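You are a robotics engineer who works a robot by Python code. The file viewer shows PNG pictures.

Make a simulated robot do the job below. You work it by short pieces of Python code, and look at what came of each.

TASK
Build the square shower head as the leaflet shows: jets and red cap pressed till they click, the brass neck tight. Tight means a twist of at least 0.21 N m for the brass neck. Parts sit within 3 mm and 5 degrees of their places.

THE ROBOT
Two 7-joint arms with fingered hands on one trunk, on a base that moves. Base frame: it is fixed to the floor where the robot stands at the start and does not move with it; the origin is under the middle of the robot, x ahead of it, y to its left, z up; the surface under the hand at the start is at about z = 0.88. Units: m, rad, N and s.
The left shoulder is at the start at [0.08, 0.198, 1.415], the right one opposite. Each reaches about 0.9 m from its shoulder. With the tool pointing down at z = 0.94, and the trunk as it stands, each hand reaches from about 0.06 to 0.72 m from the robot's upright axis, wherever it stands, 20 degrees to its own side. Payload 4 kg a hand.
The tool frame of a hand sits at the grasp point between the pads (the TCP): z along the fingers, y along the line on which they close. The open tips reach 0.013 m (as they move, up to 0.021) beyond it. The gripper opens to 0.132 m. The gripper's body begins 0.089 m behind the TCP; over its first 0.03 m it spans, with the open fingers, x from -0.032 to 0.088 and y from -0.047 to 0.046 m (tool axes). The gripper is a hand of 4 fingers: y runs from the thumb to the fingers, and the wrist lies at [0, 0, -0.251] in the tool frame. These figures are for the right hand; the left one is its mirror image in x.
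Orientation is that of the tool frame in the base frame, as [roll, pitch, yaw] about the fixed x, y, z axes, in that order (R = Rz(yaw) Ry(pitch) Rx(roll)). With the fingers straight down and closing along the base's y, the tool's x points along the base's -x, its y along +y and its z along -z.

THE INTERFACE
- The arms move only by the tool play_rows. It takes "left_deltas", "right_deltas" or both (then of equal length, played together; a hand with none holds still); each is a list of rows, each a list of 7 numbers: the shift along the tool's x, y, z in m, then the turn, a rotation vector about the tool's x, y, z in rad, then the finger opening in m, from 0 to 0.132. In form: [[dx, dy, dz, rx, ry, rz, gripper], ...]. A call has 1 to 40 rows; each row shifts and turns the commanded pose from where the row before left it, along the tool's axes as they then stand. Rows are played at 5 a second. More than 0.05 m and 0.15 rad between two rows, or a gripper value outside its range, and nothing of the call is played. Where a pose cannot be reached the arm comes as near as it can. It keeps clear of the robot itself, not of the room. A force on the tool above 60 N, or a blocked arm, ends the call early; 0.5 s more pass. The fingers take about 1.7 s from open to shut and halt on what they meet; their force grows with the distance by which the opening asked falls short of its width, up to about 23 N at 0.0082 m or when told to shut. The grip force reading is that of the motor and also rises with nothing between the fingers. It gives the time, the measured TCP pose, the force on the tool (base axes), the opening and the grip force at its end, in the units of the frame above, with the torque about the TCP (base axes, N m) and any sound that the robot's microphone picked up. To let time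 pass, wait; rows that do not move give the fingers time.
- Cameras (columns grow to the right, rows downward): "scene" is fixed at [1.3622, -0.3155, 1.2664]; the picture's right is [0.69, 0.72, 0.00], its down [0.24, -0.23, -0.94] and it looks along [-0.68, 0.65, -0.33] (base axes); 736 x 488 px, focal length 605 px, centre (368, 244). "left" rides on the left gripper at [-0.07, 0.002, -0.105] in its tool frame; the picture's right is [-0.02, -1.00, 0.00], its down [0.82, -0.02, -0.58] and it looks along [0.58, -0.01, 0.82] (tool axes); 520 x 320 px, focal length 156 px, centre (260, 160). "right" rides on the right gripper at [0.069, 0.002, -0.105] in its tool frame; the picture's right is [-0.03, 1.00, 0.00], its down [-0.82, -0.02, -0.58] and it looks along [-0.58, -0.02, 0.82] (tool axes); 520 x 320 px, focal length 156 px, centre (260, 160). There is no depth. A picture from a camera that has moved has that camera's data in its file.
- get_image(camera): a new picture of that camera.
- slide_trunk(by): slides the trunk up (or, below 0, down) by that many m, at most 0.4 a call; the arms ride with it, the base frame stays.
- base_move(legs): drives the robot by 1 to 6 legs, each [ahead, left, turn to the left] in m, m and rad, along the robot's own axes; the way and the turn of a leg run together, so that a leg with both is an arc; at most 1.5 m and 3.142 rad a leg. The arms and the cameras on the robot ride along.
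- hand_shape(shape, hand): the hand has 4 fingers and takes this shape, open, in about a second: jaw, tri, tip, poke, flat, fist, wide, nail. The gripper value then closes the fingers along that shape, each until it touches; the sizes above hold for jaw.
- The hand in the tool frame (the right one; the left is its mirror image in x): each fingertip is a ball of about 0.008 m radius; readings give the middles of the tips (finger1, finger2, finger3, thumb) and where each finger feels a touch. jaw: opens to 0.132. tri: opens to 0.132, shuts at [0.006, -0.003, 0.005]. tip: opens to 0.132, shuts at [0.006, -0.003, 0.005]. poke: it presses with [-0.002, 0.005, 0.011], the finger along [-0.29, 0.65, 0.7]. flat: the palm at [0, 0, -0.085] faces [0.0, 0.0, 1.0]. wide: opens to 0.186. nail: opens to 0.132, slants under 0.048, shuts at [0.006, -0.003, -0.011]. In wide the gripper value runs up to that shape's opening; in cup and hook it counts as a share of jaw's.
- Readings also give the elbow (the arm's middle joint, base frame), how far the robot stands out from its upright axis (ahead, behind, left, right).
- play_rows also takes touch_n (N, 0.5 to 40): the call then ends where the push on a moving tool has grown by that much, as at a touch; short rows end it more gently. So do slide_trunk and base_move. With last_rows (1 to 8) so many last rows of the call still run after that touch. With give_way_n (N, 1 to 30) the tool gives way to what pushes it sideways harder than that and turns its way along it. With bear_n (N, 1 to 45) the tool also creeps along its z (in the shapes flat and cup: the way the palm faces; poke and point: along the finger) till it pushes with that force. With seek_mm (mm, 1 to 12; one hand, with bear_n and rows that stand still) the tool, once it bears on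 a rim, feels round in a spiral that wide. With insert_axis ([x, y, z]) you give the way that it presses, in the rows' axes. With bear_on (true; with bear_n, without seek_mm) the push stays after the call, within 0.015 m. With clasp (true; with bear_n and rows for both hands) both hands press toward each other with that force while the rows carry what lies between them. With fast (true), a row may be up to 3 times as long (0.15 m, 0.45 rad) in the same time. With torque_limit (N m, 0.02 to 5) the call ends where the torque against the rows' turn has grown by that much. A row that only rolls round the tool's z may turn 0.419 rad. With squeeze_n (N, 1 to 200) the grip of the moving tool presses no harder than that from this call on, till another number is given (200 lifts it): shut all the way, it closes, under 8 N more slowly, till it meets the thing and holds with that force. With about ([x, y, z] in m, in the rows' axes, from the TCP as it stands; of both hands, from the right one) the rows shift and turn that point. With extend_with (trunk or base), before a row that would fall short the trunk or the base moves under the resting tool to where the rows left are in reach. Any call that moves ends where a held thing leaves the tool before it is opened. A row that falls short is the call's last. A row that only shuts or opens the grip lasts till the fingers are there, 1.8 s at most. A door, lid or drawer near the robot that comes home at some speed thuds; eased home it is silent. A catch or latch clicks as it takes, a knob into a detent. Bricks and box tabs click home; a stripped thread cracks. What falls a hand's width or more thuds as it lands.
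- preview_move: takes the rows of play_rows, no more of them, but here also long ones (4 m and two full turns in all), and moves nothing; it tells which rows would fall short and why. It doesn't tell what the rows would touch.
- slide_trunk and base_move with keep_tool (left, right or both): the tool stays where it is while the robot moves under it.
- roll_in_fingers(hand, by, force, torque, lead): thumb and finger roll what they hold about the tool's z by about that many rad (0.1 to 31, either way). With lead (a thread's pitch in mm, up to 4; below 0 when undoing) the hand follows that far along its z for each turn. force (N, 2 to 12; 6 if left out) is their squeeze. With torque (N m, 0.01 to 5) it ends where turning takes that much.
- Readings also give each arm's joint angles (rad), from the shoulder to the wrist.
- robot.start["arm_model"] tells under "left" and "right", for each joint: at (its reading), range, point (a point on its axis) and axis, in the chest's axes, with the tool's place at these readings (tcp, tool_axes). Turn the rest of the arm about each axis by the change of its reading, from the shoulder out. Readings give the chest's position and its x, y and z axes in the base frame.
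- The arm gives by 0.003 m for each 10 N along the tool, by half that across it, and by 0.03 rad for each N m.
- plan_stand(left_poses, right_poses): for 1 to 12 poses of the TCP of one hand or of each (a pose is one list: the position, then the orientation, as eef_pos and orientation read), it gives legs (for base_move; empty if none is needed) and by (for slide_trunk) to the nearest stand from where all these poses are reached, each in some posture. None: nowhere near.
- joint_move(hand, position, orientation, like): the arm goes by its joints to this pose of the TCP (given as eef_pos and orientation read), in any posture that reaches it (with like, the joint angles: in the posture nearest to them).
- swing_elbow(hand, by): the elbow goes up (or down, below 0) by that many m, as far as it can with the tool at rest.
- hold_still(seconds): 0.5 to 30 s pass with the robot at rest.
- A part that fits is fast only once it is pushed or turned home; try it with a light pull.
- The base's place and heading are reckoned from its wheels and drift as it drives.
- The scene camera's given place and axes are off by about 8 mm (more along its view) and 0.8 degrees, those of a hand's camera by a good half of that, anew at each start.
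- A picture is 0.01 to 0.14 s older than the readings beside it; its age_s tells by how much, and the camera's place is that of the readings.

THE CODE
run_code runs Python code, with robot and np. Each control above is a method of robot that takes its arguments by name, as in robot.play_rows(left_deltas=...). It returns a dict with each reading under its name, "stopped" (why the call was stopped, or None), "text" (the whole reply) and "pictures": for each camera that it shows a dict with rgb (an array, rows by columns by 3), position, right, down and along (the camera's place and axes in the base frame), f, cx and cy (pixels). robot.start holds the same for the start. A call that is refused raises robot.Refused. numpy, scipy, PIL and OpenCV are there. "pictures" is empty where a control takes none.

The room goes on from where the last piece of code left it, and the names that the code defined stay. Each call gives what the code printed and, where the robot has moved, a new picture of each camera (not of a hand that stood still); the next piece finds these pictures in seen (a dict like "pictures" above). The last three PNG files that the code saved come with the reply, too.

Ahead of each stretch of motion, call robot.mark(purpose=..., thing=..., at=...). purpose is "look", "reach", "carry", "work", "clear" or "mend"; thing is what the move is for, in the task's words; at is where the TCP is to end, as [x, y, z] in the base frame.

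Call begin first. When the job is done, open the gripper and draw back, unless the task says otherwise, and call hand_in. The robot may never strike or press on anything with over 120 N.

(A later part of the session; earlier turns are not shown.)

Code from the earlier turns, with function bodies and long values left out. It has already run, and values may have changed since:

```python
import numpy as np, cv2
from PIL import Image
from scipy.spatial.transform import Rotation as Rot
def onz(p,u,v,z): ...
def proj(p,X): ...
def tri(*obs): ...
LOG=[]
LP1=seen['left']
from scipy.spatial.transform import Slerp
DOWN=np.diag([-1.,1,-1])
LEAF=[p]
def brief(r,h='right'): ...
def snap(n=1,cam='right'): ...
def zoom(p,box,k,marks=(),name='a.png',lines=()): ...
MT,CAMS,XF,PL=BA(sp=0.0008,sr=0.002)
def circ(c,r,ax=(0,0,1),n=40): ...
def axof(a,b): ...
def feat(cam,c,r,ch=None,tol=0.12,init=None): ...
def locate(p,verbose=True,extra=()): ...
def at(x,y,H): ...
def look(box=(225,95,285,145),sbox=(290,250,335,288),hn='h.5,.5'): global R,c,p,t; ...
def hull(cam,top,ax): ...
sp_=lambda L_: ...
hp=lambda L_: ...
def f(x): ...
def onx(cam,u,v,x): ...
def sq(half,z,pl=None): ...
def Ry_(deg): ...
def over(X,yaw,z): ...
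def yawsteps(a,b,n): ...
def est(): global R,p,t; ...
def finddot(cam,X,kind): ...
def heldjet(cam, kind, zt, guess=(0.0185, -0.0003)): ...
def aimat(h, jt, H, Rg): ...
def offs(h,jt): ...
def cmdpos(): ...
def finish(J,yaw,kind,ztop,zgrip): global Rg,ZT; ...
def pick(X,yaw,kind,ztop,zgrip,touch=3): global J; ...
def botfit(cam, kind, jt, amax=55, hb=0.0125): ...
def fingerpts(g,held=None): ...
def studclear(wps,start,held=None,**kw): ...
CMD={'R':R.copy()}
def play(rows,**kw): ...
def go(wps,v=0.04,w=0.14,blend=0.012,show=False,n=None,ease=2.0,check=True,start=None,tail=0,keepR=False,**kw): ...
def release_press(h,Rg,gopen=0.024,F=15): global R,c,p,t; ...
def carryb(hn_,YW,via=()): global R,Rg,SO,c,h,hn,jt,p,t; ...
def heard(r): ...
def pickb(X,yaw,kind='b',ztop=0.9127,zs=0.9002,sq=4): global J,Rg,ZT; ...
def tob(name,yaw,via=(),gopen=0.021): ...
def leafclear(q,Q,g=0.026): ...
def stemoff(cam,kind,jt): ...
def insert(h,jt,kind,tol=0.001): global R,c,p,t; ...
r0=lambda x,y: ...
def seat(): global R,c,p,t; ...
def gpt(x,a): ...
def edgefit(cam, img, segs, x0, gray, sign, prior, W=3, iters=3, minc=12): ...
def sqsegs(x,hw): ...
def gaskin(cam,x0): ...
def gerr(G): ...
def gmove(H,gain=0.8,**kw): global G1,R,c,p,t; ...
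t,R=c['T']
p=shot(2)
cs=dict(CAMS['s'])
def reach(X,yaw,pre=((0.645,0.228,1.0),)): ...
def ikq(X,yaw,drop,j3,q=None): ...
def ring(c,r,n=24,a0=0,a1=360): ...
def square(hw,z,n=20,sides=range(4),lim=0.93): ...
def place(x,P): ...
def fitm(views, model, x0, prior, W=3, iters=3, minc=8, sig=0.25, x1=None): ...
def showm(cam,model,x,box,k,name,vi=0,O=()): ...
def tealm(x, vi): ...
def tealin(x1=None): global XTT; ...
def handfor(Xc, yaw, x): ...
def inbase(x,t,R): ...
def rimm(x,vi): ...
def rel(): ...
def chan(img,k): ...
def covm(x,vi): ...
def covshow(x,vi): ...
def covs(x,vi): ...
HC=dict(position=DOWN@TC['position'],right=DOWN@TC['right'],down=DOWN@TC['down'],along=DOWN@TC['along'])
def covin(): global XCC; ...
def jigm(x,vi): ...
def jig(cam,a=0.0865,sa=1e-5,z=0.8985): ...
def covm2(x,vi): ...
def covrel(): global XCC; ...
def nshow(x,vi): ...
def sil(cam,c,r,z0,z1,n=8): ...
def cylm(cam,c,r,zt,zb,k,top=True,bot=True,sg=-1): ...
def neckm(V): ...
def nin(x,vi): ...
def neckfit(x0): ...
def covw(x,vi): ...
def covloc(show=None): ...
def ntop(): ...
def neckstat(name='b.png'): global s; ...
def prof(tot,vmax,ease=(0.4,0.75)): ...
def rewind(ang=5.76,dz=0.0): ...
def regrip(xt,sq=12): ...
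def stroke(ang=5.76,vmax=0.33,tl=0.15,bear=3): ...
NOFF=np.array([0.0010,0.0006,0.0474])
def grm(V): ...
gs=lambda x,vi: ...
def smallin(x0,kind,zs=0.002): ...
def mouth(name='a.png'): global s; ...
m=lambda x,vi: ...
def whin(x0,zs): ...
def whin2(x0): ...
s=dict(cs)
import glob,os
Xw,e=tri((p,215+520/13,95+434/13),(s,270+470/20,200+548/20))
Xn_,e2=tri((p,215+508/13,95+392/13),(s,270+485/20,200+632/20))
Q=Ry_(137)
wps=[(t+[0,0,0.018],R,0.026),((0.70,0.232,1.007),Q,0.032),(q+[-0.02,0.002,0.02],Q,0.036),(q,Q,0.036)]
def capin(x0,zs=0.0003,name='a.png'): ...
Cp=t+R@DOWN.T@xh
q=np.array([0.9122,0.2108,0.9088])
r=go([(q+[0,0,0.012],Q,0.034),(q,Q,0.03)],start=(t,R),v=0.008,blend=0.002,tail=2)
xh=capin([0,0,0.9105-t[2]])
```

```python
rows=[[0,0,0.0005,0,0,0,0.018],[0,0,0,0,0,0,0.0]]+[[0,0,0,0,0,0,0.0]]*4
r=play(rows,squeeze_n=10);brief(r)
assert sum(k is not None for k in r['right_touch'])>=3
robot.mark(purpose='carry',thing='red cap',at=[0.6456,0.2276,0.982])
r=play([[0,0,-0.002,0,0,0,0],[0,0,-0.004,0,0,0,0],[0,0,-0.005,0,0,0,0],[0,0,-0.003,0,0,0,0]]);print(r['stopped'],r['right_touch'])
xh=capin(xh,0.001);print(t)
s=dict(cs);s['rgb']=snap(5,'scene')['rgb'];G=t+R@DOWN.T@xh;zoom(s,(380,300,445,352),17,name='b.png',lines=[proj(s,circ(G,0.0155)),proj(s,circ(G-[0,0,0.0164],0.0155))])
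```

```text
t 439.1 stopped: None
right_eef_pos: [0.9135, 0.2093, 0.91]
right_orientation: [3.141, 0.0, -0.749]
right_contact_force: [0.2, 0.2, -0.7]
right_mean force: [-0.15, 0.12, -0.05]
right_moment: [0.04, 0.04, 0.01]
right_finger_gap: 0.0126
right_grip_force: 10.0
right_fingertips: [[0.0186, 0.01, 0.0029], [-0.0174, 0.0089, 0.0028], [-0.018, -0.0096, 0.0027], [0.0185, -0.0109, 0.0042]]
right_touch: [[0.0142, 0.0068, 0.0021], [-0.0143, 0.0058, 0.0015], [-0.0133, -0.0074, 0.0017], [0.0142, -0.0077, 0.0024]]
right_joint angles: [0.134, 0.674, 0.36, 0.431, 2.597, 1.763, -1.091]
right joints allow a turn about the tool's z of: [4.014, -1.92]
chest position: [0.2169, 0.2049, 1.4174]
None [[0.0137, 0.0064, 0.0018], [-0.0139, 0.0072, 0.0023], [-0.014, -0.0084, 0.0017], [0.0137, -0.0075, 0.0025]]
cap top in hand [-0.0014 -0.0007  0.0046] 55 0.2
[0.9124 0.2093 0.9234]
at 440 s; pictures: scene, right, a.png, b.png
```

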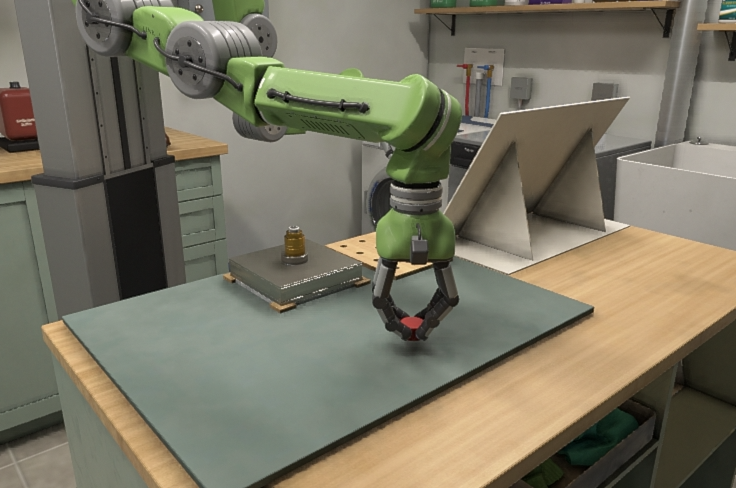

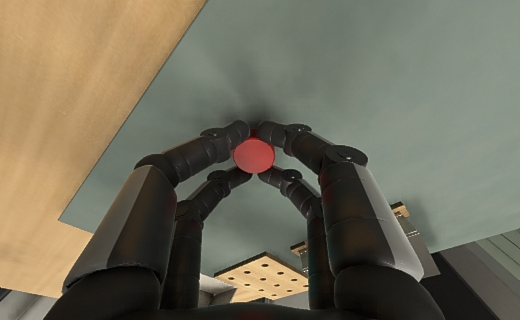

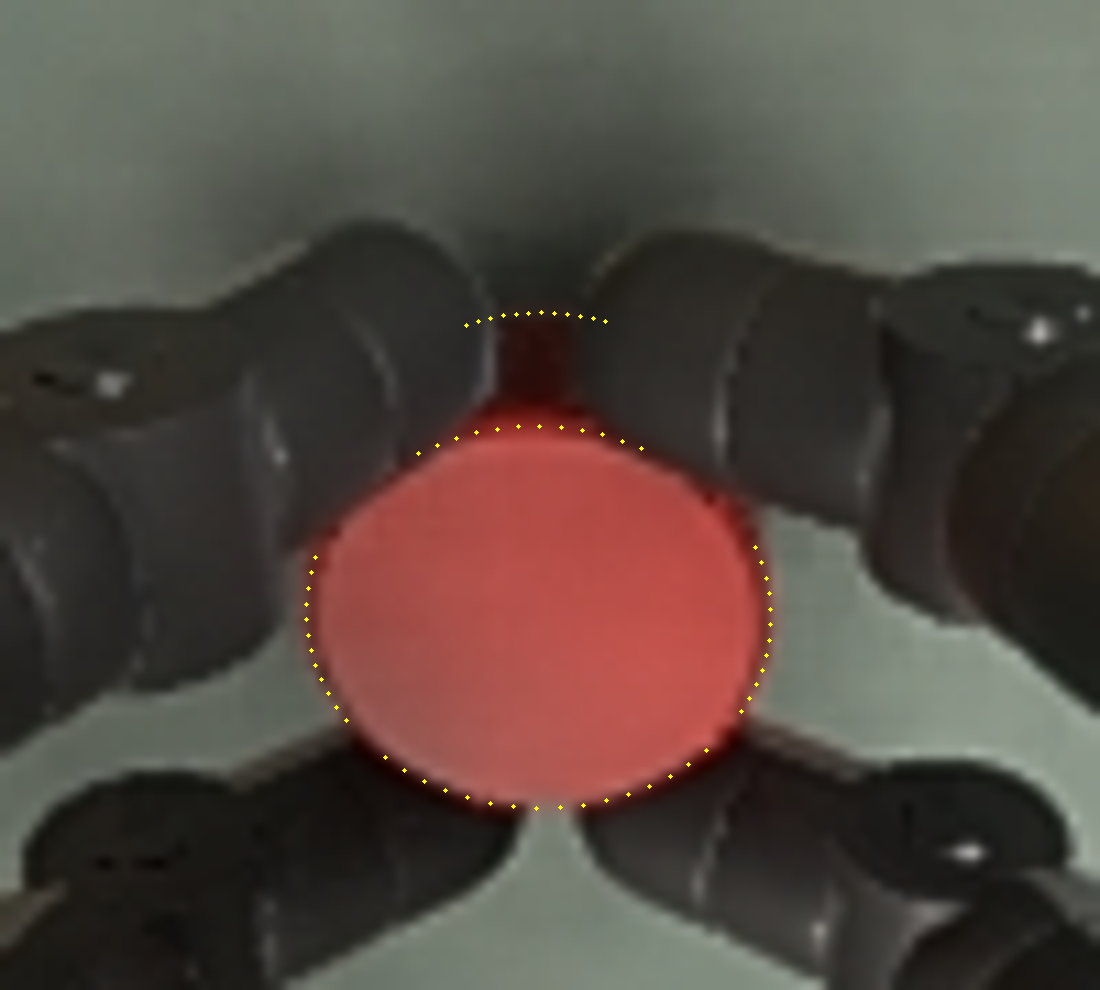

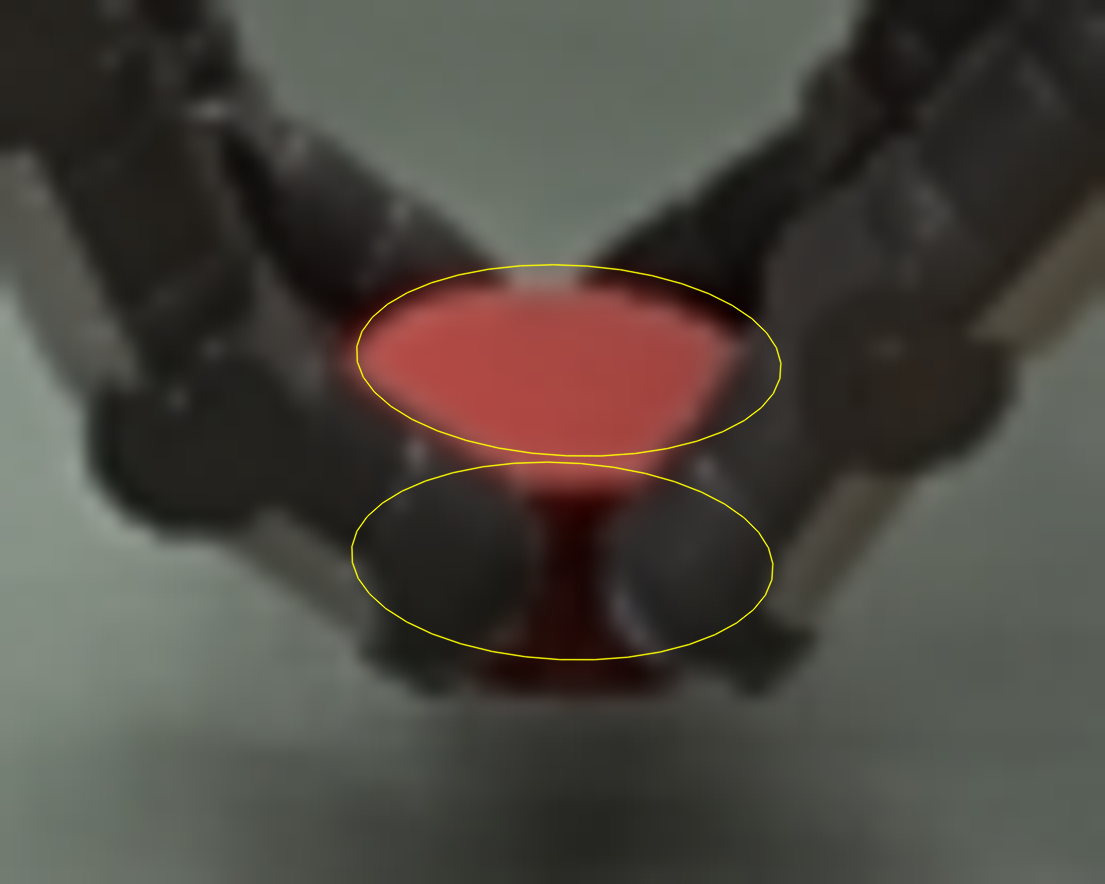

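```python
CMD['R']=Slerp([0,1],Rot.from_matrix([CMD['R'],R])) (0.5).as_matrix()
CB=np.array([0.0002,-0.0007,-0.0145]);Q=Ry_(137)
q=np.array([0.6449,0.2272,0.976+0.0075])-Q@DOWN.T@CB;print(q)
r=go([(t+[-0.012,0.001,0.03],R,0),(q+[0.085,-0.005,0.011],Q,0),(q+[0.004,0,0.01],Q,0),(q,Q,0)],start=(t,R),v=0.028,blend=0.006,ease=3,tail=2);brief(r)
def caprel():
    global s
    est();cam=dict(p);cam.update(HC)
    m=lambda x,vi:[(*ring([0,0,0],0.0157,16,-50,50),'red',-1),(*ring([0,0,0],0.0157,12,60,115),'red',-1),(*ring([0,0,0],0.0157,12,245,300),'red',-1),(*ring([0,0,0],0.0152,12,160,200),'red',-1)]
    x,n,e,O=fitm([cam],m,[0.0002,-0.0007,0.002,0,0,0],[.003,.003,1e-5,1e-4,1e-4,1e-5],W=3,iters=3);print('cap top in hand',x[:3].round(4),n,e)
    xc=covloc();Nn=xc[:3]+NOFF;Nh=DOWN@R.T@(Nn-t);print('mouth in hand',Nh.round(4),'off',(Nh-x[:3]).round(4),'tcp',t.round(4))
    zoom(p,(205,85,305,185),10,name='a.png',lines=[proj(p,circ(Nn-[0,0,0.0474-0.0114]-[0.001,0.0006,0],0.0208))])
    s=dict(cs);s['rgb']=snap(5,'scene')['rgb'];zoom(s,(270,200,320,250),20,name='b.png');return x[:3],Nh
xh,Nh=caprel()
```

```text
[0.6446 0.2266 0.998 ]
t 443.5 stopped: None
right_eef_pos: [0.6474, 0.2263, 0.9991]
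right_orientation: [3.141, 0.0, -0.749]
right_contact_force: [-0.3, 0.6, 0.0]
right_mean force: [0.23, 0.1, -0.09]
right_moment: [-0.01, -0.01, 0.0]
right_finger_gap: 0.0125
right_grip_force: 9.9
right_fingertips: [[0.0187, 0.0087, 0.0034], [-0.0175, 0.0073, 0.0026], [-0.018, -0.0096, 0.0027], [0.0185, -0.0109, 0.0042]]
right_touch: [[0.0145, 0.0059, 0.0018], [-0.0142, 0.0053, 0.0022], [-0.014, -0.0083, 0.0012], [0.0136, -0.0081, 0.0029]]
right_joint angles: [-0.143, -0.682, 1.374, 1.218, 2.189, 2.459, -1.222]
right joints allow a turn about the tool's z of: [4.538, -1.92]
chest position: [0.215, 0.2036, 1.4202]
cap top in hand [ 0.0006 -0.0008  0.002 ] 43 0.17
cover seen [0.6443 0.2269 0.9285] [ 0.06 -0.12 -2.99] 123 0.18
mouth in hand [ 0.0007  0.0005 -0.0228] off [ 0.0002  0.0013 -0.0248] tcp [0.6462 0.2274 0.9987]
at 444 s; pictures: scene, right, a.png, b.png
```

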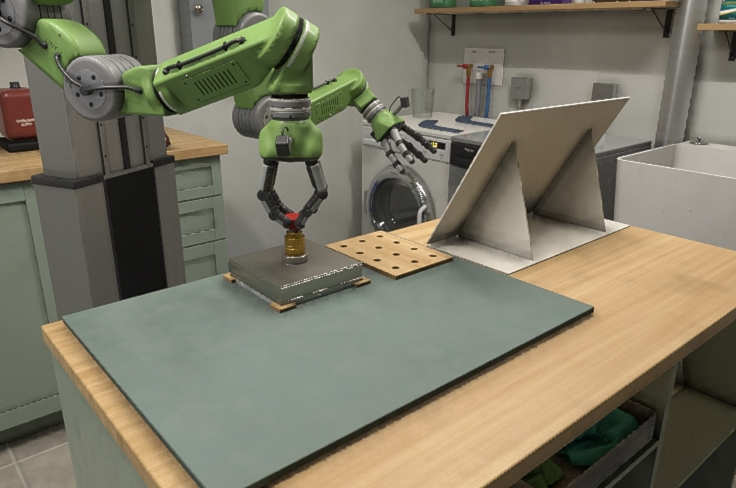

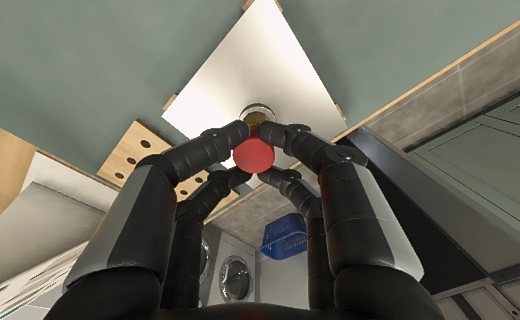

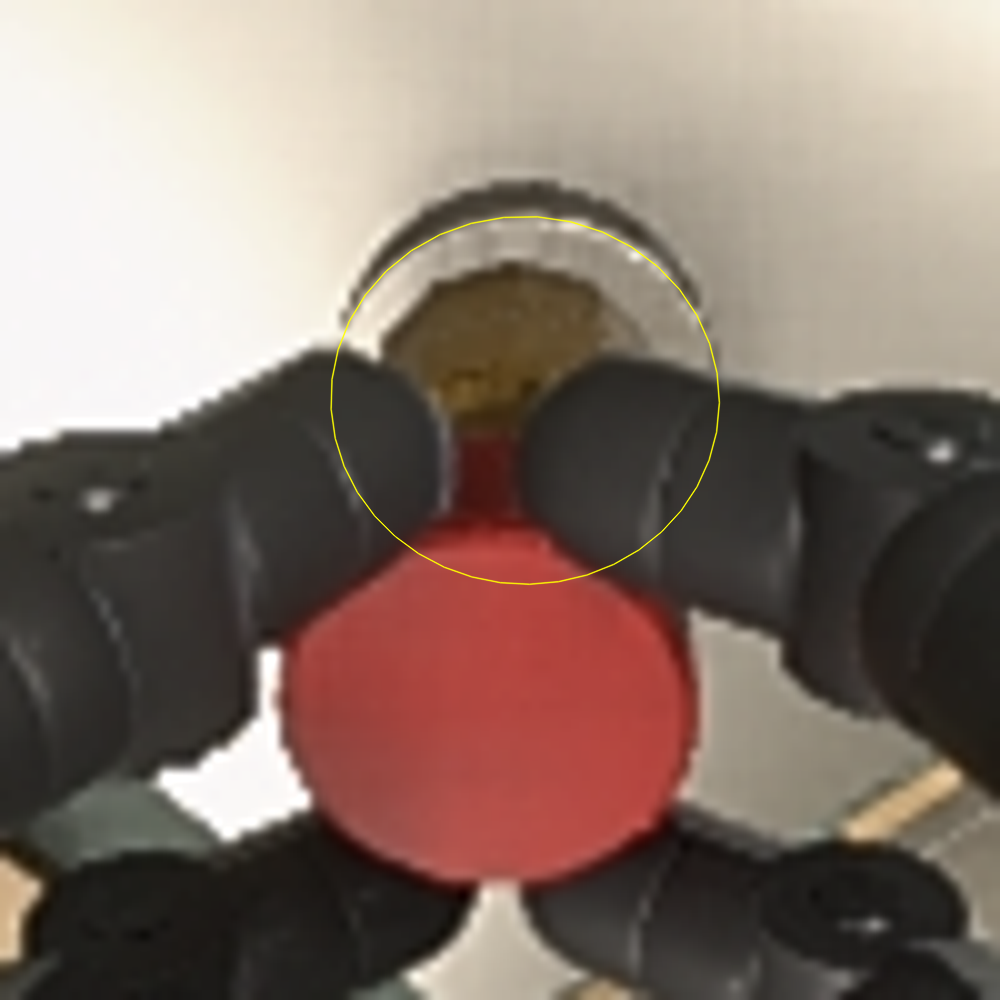

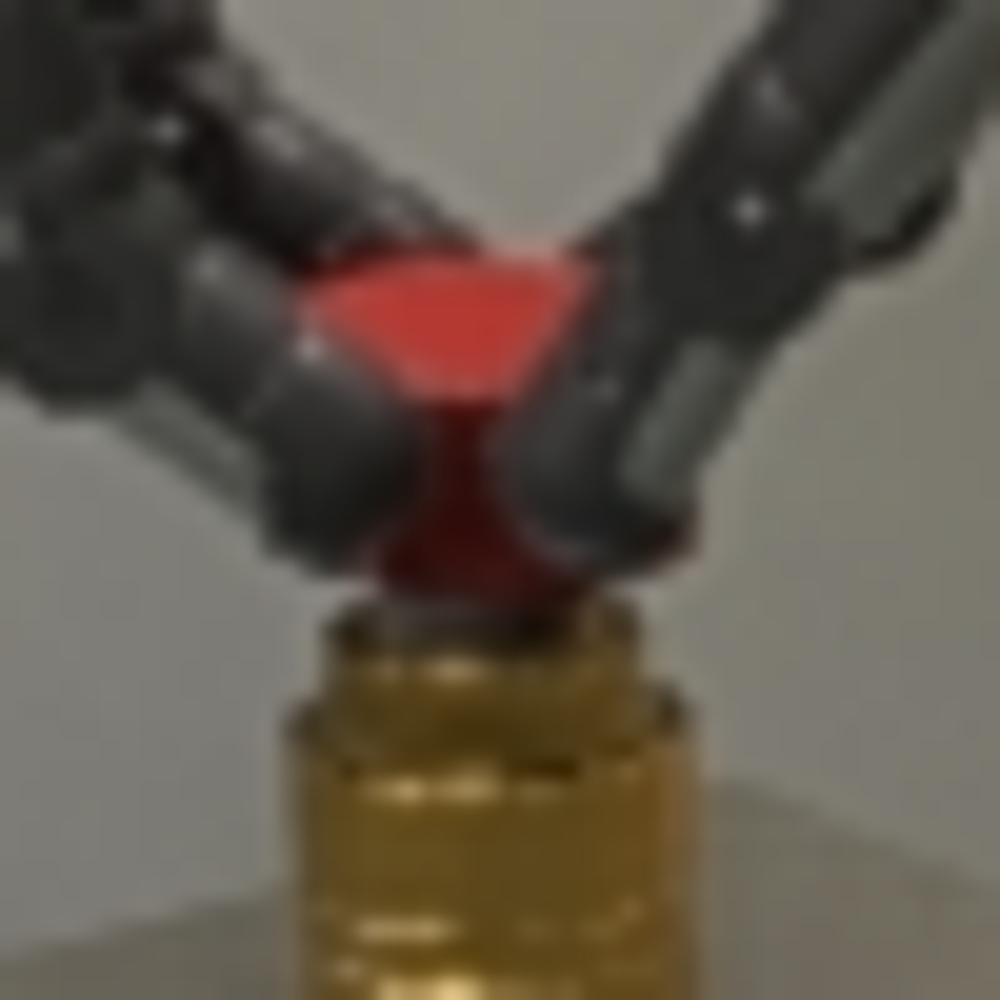

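```python
r=play([[0,0.0006,0.002,0,0,0,0],[0,0.0005,0.0025,0,0,0,0],[0,0,0.0018,0,0,0,0],[0,0,0,0,0,0,0],[0,0,0,0,0,0,0]],touch_n=3);print(r['stopped'],r.get('right_mean force'))
xh,Nh=caprel()
```

```text
None [0.19, 0.0, -0.3]
cap top in hand [ 0.0005 -0.0009  0.002 ] 46 0.22
cover seen [0.6454 0.2274 0.9285] [ 0.03 -0.12 -2.95] 117 0.18
mouth in hand [ 0.0001 -0.0019 -0.0167] off [-0.0004 -0.001  -0.0187] tcp [0.6453 0.2266 0.9926]
at 445 s; pictures: scene, right, a.png, b.png
```

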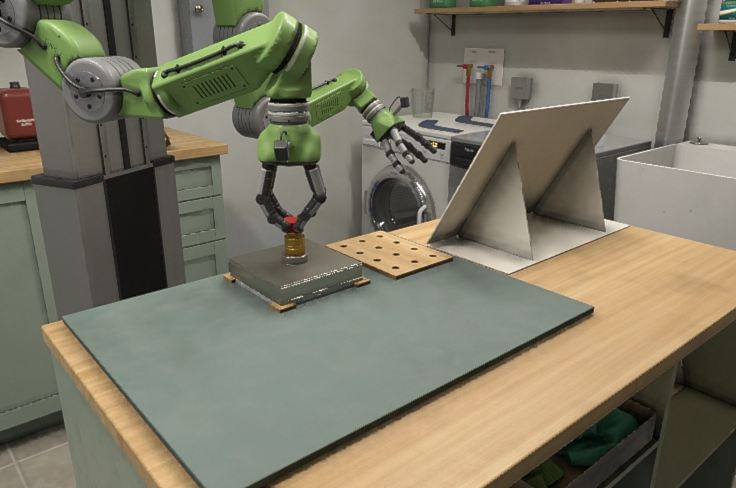

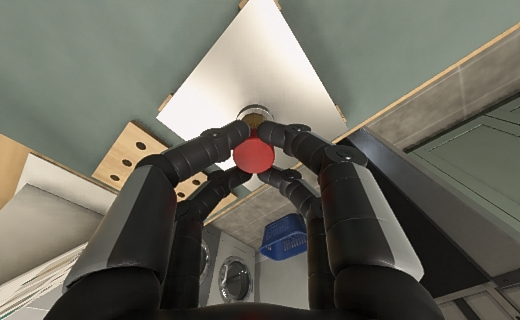

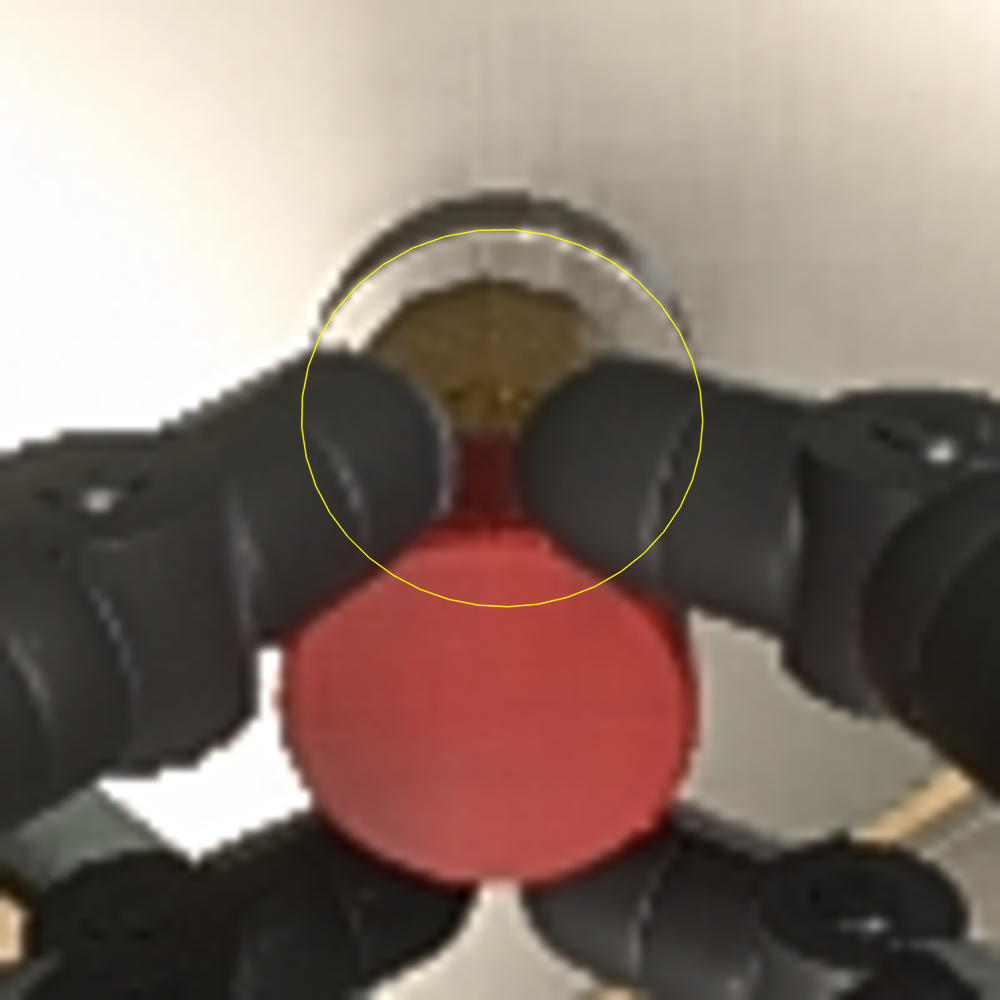

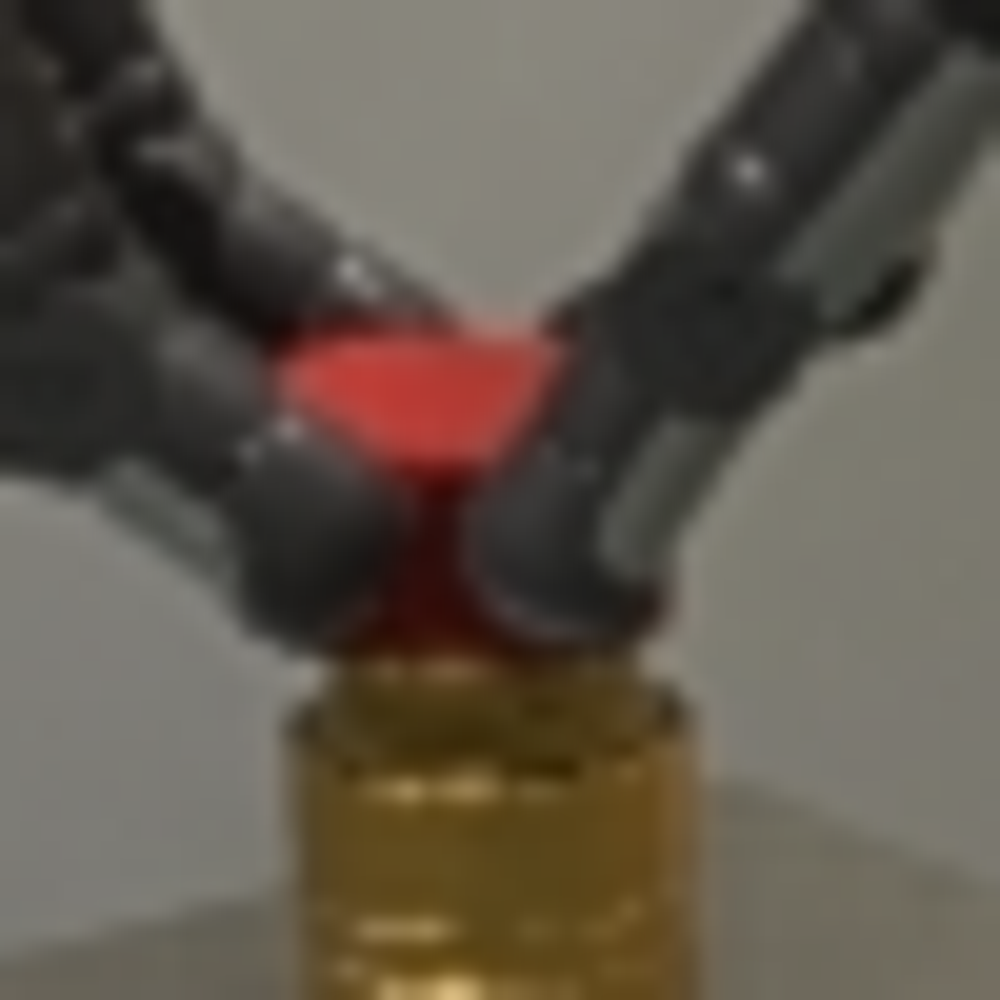

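```python
r=play([[0.0001,-0.0007,0.0005,0,0,0,0]]+[[0,0,0.001,0,0,0,0]]*10,touch_n=3.0);brief(r)
xh,Nh=caprel()
```

```text
t 446.4 stopped: stopped in row 6 (right hand): the force on the tool changed by as much as was asked; the commanded pose now lies on the row's line, as far along as the tool got
right_eef_pos: [0.6463, 0.2275, 0.9909]
right_orientation: [3.141, 0.0, -0.749]
right_contact_force: [-0.4, 0.8, 0.1]
right_moment: [0.0, 0.03, -0.02]
right_finger_gap: 0.0125
right_grip_force: 9.6
right_fingertips: [[0.0187, 0.0087, 0.0034], [-0.0186, 0.0085, 0.0025], [-0.018, -0.0096, 0.0027], [0.019, -0.0097, 0.0027]]
right_touch: [[0.0139, 0.0058, 0.0026], [-0.0144, 0.0055, 0.0027], [-0.014, -0.0062, 0.0024], [0.0137, -0.0083, 0.0017]]
right_joint angles: [-0.143, -0.675, 1.34, 1.23, 2.208, 2.433, -1.201]
right joints allow a turn about the tool's z of: [4.538, -1.92]
chest position: [0.2149, 0.2035, 1.4201]
stopped in row 6 (right hand): the force on the tool changed by as much as was asked; the commanded pose now lies on the row's line, as far along as the tool got
cap top in hand [ 0.0007 -0.0007  0.002 ] 42 0.11
cover seen [0.6448 0.2275 0.9289] [ 0.04 -0.18 -3.03] 119 0.19
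mouth in hand [ 0.0003 -0.0008 -0.0143] off [-0.0004 -0.0001 -0.0163] tcp [0.6455 0.2274 0.9906]
at 446 s; pictures: scene, a.png, b.png
```

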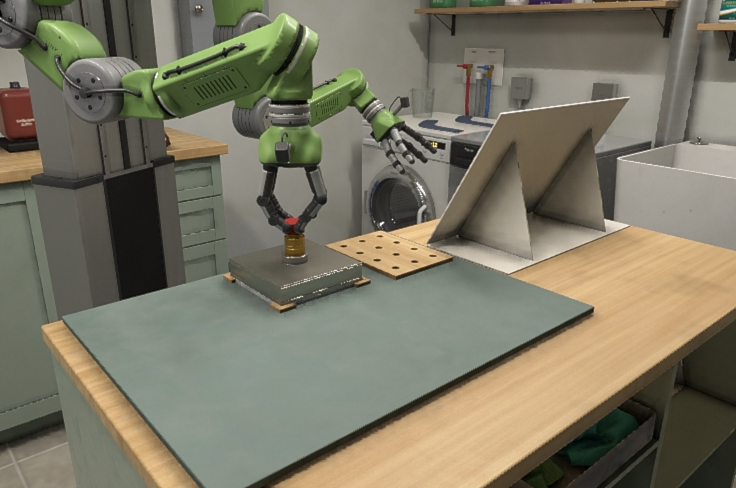

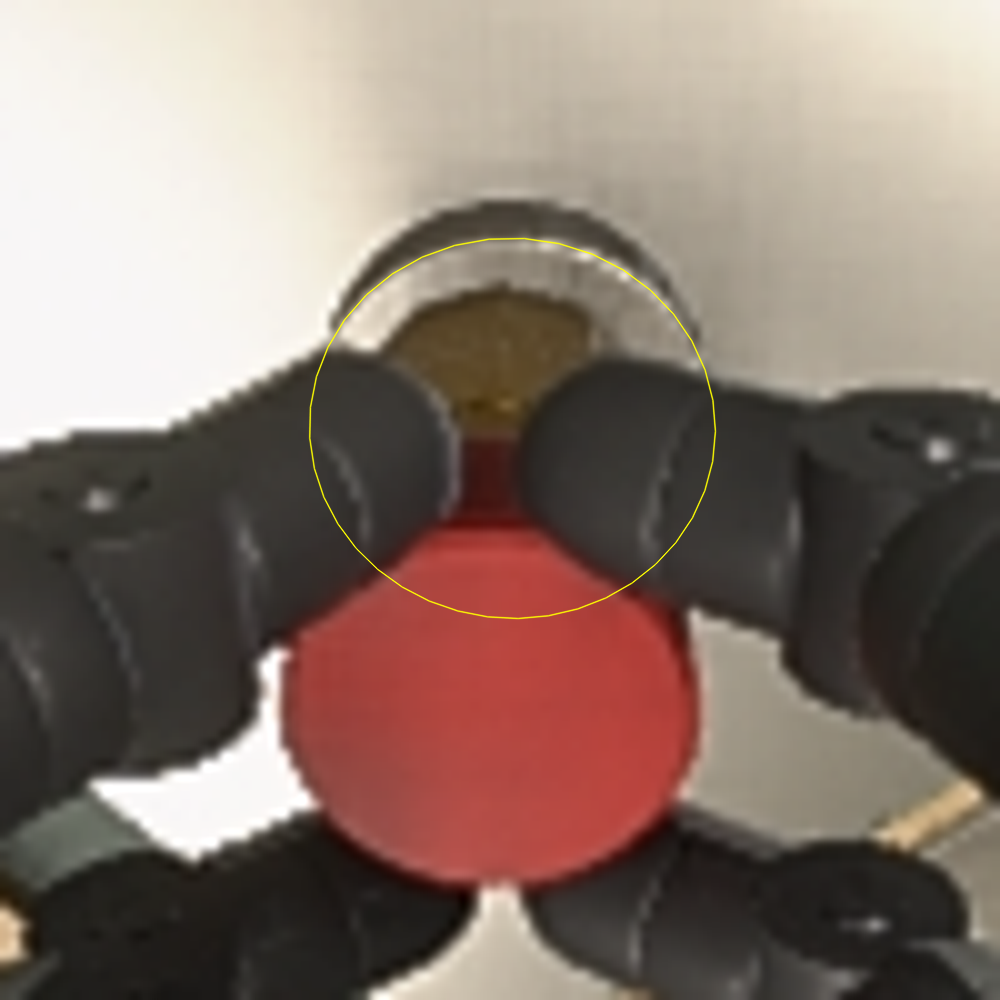

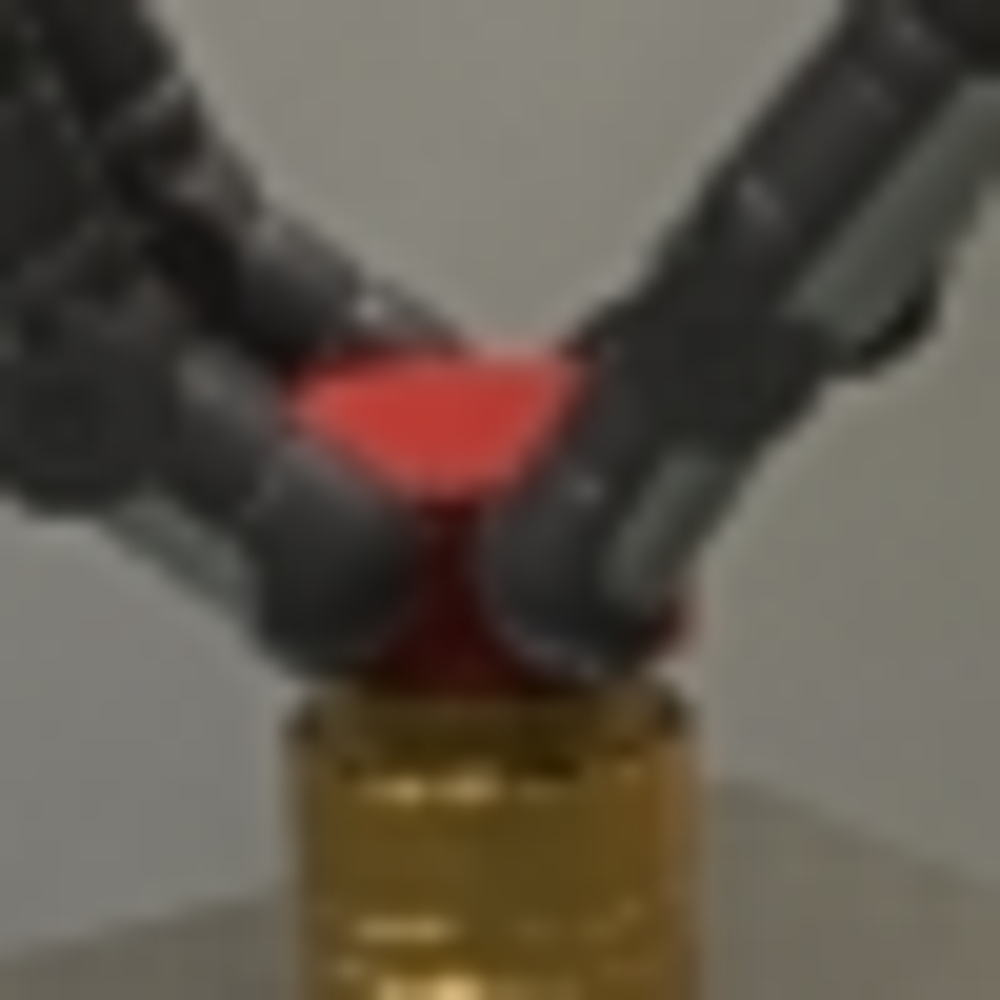

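```python
cam=dict(p);cam.update(HC)
g=chan(p['rgb'],'lum');g2=p['rgb'][...,1].astype(float)
pr=g2[120:142,253:255].mean(1);print(np.round(pr))
j=np.argmin(np.diff(pr[:14]));w=-np.diff(pr)[j-1:j+2];v=120+j+1+(w[2]-w[0])/w.sum();print('lower near edge v',v,[onz(cam,254,v,z).round(4) for z in(-0.0145,-0.0140)])
pr2=chan(p['rgb'],'lum')[165:180,254:256].mean(1);print(np.round(pr2));j=np.argmax(np.diff(pr2));w=np.diff(pr2)[j-1:j+2];v2=165+j+1+(w[2]-w[0])/w.sum();print('far top edge',v2,[onz(cam,255,v2,z).round(4) for z in(0.001,0.002,0.003)])
print('neck shoulder near corner pred',proj(cam,Nh+[-0.0158,0,-0.008]),'spigot near',proj(cam,Nh+[-0.0124,0,0]))
```

```text
[70. 72. 70. 68. 66. 58. 56. 58. 56. 30. 25. 24. 24. 24. 24. 20. 26. 20. 56. 59. 74. 71.]
lower near edge v 129.1076923076923 [array([-0.0151, -0.0005, -0.0145]), array([-0.0153, -0.0005, -0.014 ])]
[108. 108. 108. 109. 110. 110. 107. 109. 146. 205. 208. 199. 195. 189. 187.]
far top edge 173.65220647530356 [array([ 0.0172, -0.0007,  0.001 ]), array([ 0.0164, -0.0007,  0.002 ]), array([ 0.0155, -0.0006,  0.003 ])]
neck shoulder near corner pred [253.8633 124.7512] spigot near [253.8141 132.7107]
at 446 s; pictures: none, as the robot has not moved
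```

```python
robot.mark(purpose='work',thing='red cap',at=[0.6458,0.2275,0.9825])
r=play([[0,0,0,0,0,0,0]]*3,bear_n=18,seek_mm=2,squeeze_n=14);brief(r)
xh,Nh=caprel()
```

```text
t 460.8 stopped: stopped in row 3 (right hand): it sank and bears again, or is held from two sides; the commanded pose is now the measured one
right_eef_pos: [0.6449, 0.2271, 0.9828]
right_orientation: [3.129, 0.012, -0.747]
right_contact_force: [-2.7, -0.4, 1.9]
right_mean force: [-1.22, -0.27, 5.69]
right_moment: [-0.01, 0.04, 0.0]
right_finger_gap: 0.0078
right_grip_force: 13.9
right_fingertips: [[0.0181, 0.0082, 0.0031], [-0.0179, 0.0047, 0.0022], [-0.0179, -0.0099, 0.0045], [0.02, -0.0077, 0.0035]]
right_touch: [[0.0144, 0.0058, 0.0112], [-0.014, 0.0029, 0.0104], [-0.0139, -0.0073, 0.0123], [0.0156, -0.0054, 0.0076]]
right_joint angles: [-0.138, -0.653, 1.312, 1.222, 2.217, 2.433, -1.204]
right joints allow a turn about the tool's z of: [4.538, -1.92]
the right tool went since the first touch: [-0.001, 0.0002, -0.001]
chest position: [0.2145, 0.2034, 1.4199]
heard: snap
stopped in row 3 (right hand): it sank and bears again, or is held from two sides; the commanded pose is now the measured one
cap top in hand [ 0.0008 -0.0016  0.002 ] 37 0.21
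cover seen [0.644  0.228  0.9282] [ 0.   -0.1  -3.01] 106 0.12
mouth in hand [ 0.     -0.0017 -0.007 ] off [-0.0007 -0.0001 -0.009 ] tcp [0.644  0.2273 0.9827]
at 461 s; pictures: scene, right, a.png, b.png
```

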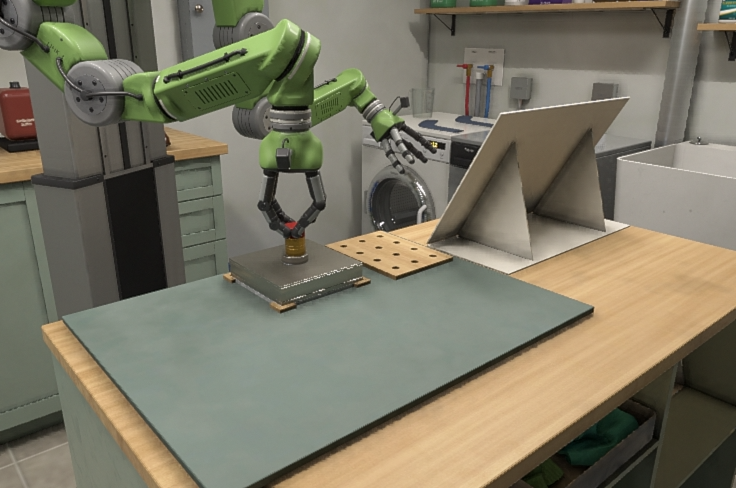

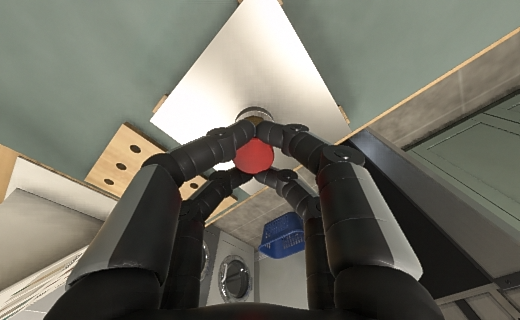

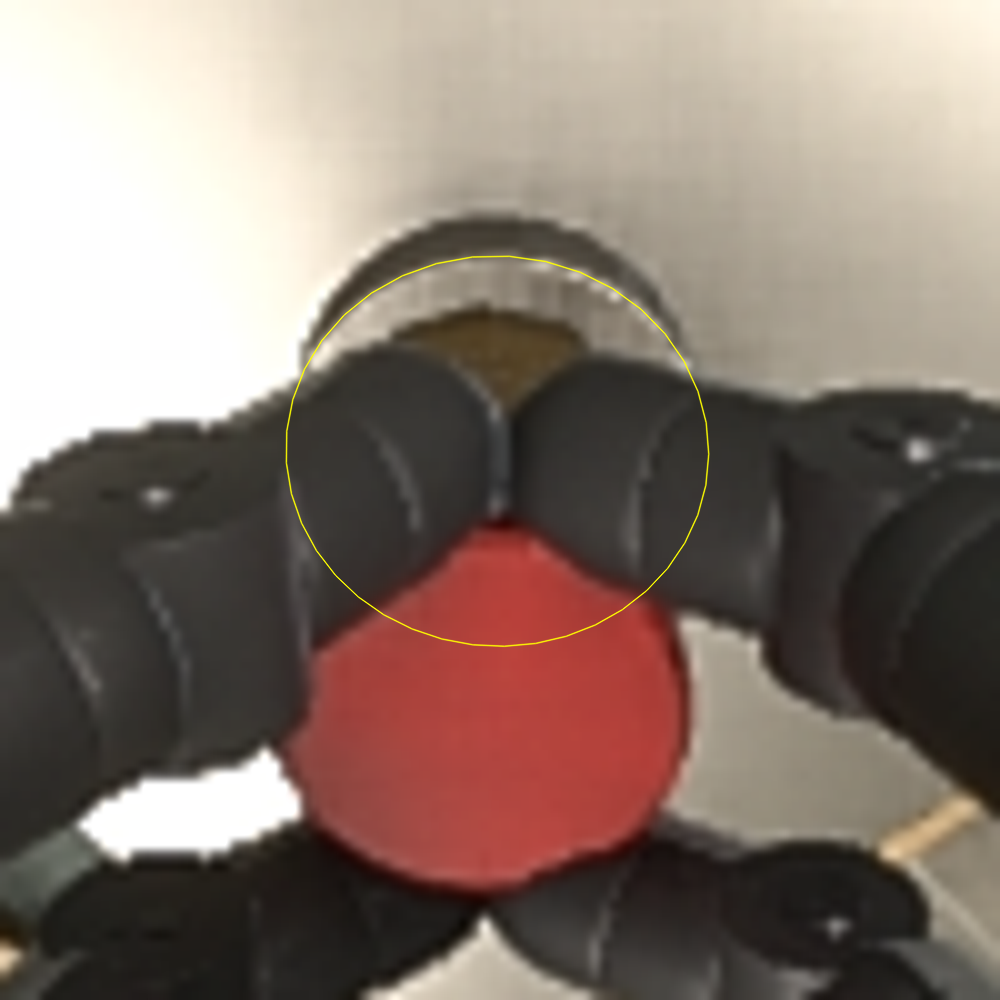

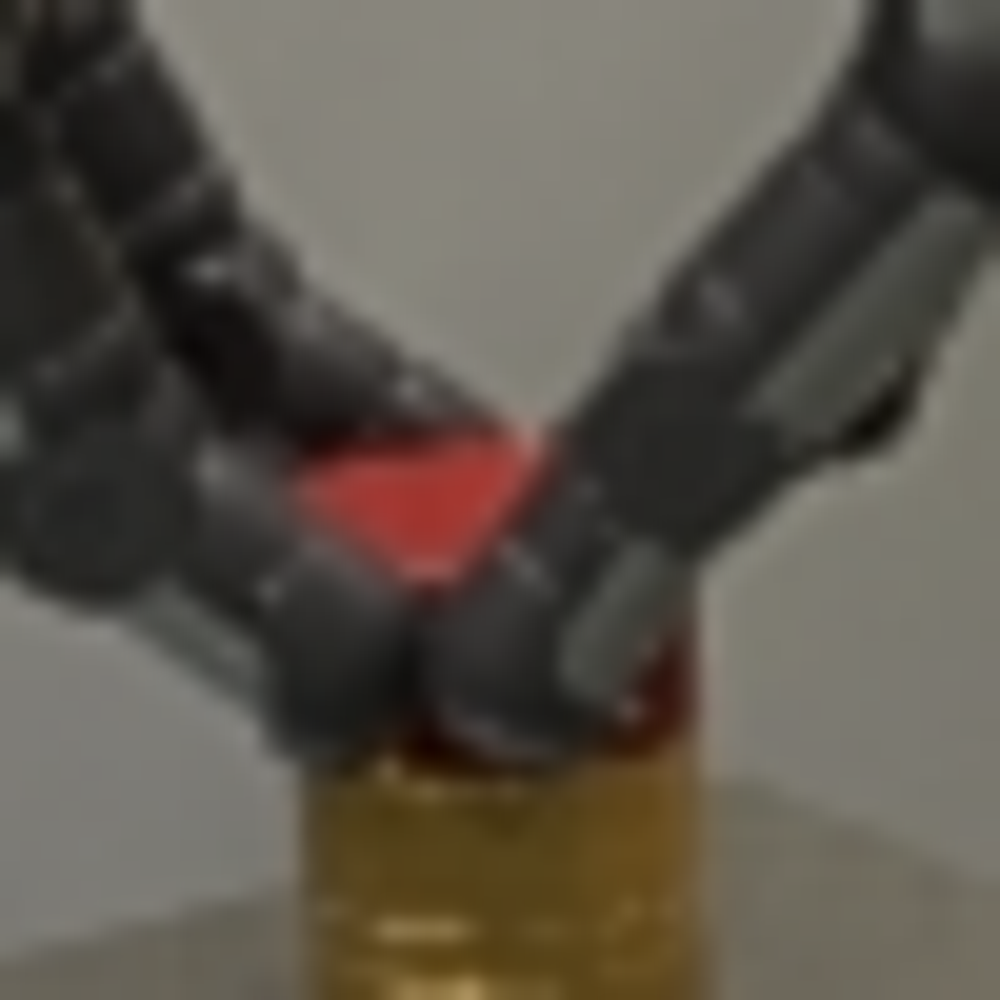

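```python
r=play([[0,0,-0.0009,0,0,0,0]]*3+[[0,0,0,0,0,0,0]]*3);brief(r)
xh,Nh=caprel()
```

```text
t 462.1 stopped: None
right_eef_pos: [0.6449, 0.227, 0.9829]
right_orientation: [3.129, 0.01, -0.748]
right_contact_force: [-3.2, 0.6, -4.5]
right_mean force: [-1.82, 0.9, -4.59]
right_moment: [0.01, 0.06, -0.01]
right_finger_gap: 0.0075
right_grip_force: 13.9
right_fingertips: [[0.0181, 0.0082, 0.0031], [-0.0179, 0.0047, 0.0022], [-0.0179, -0.0099, 0.0045], [0.02, -0.0077, 0.0035]]
right_touch: [[0.013, 0.0064, 0.0123], [-0.0138, 0.0033, 0.0098], [-0.0138, -0.0072, 0.0121], [0.0158, -0.0067, 0.0084]]
right_joint angles: [-0.138, -0.654, 1.312, 1.223, 2.217, 2.431, -1.204]
right joints allow a turn about the tool's z of: [4.538, -1.92]
chest position: [0.2147, 0.2038, 1.4201]
cap top in hand [ 0.0006 -0.0018  0.002 ] 37 0.2
cover seen [0.6441 0.228  0.9283] [ 0.02 -0.13 -2.99] 113 0.18
mouth in hand [ 0.     -0.0018 -0.0071] off [-0.0005 -0.     -0.0091] tcp [0.644  0.2272 0.9828]
at 462 s; pictures: scene, a.png, b.png
```

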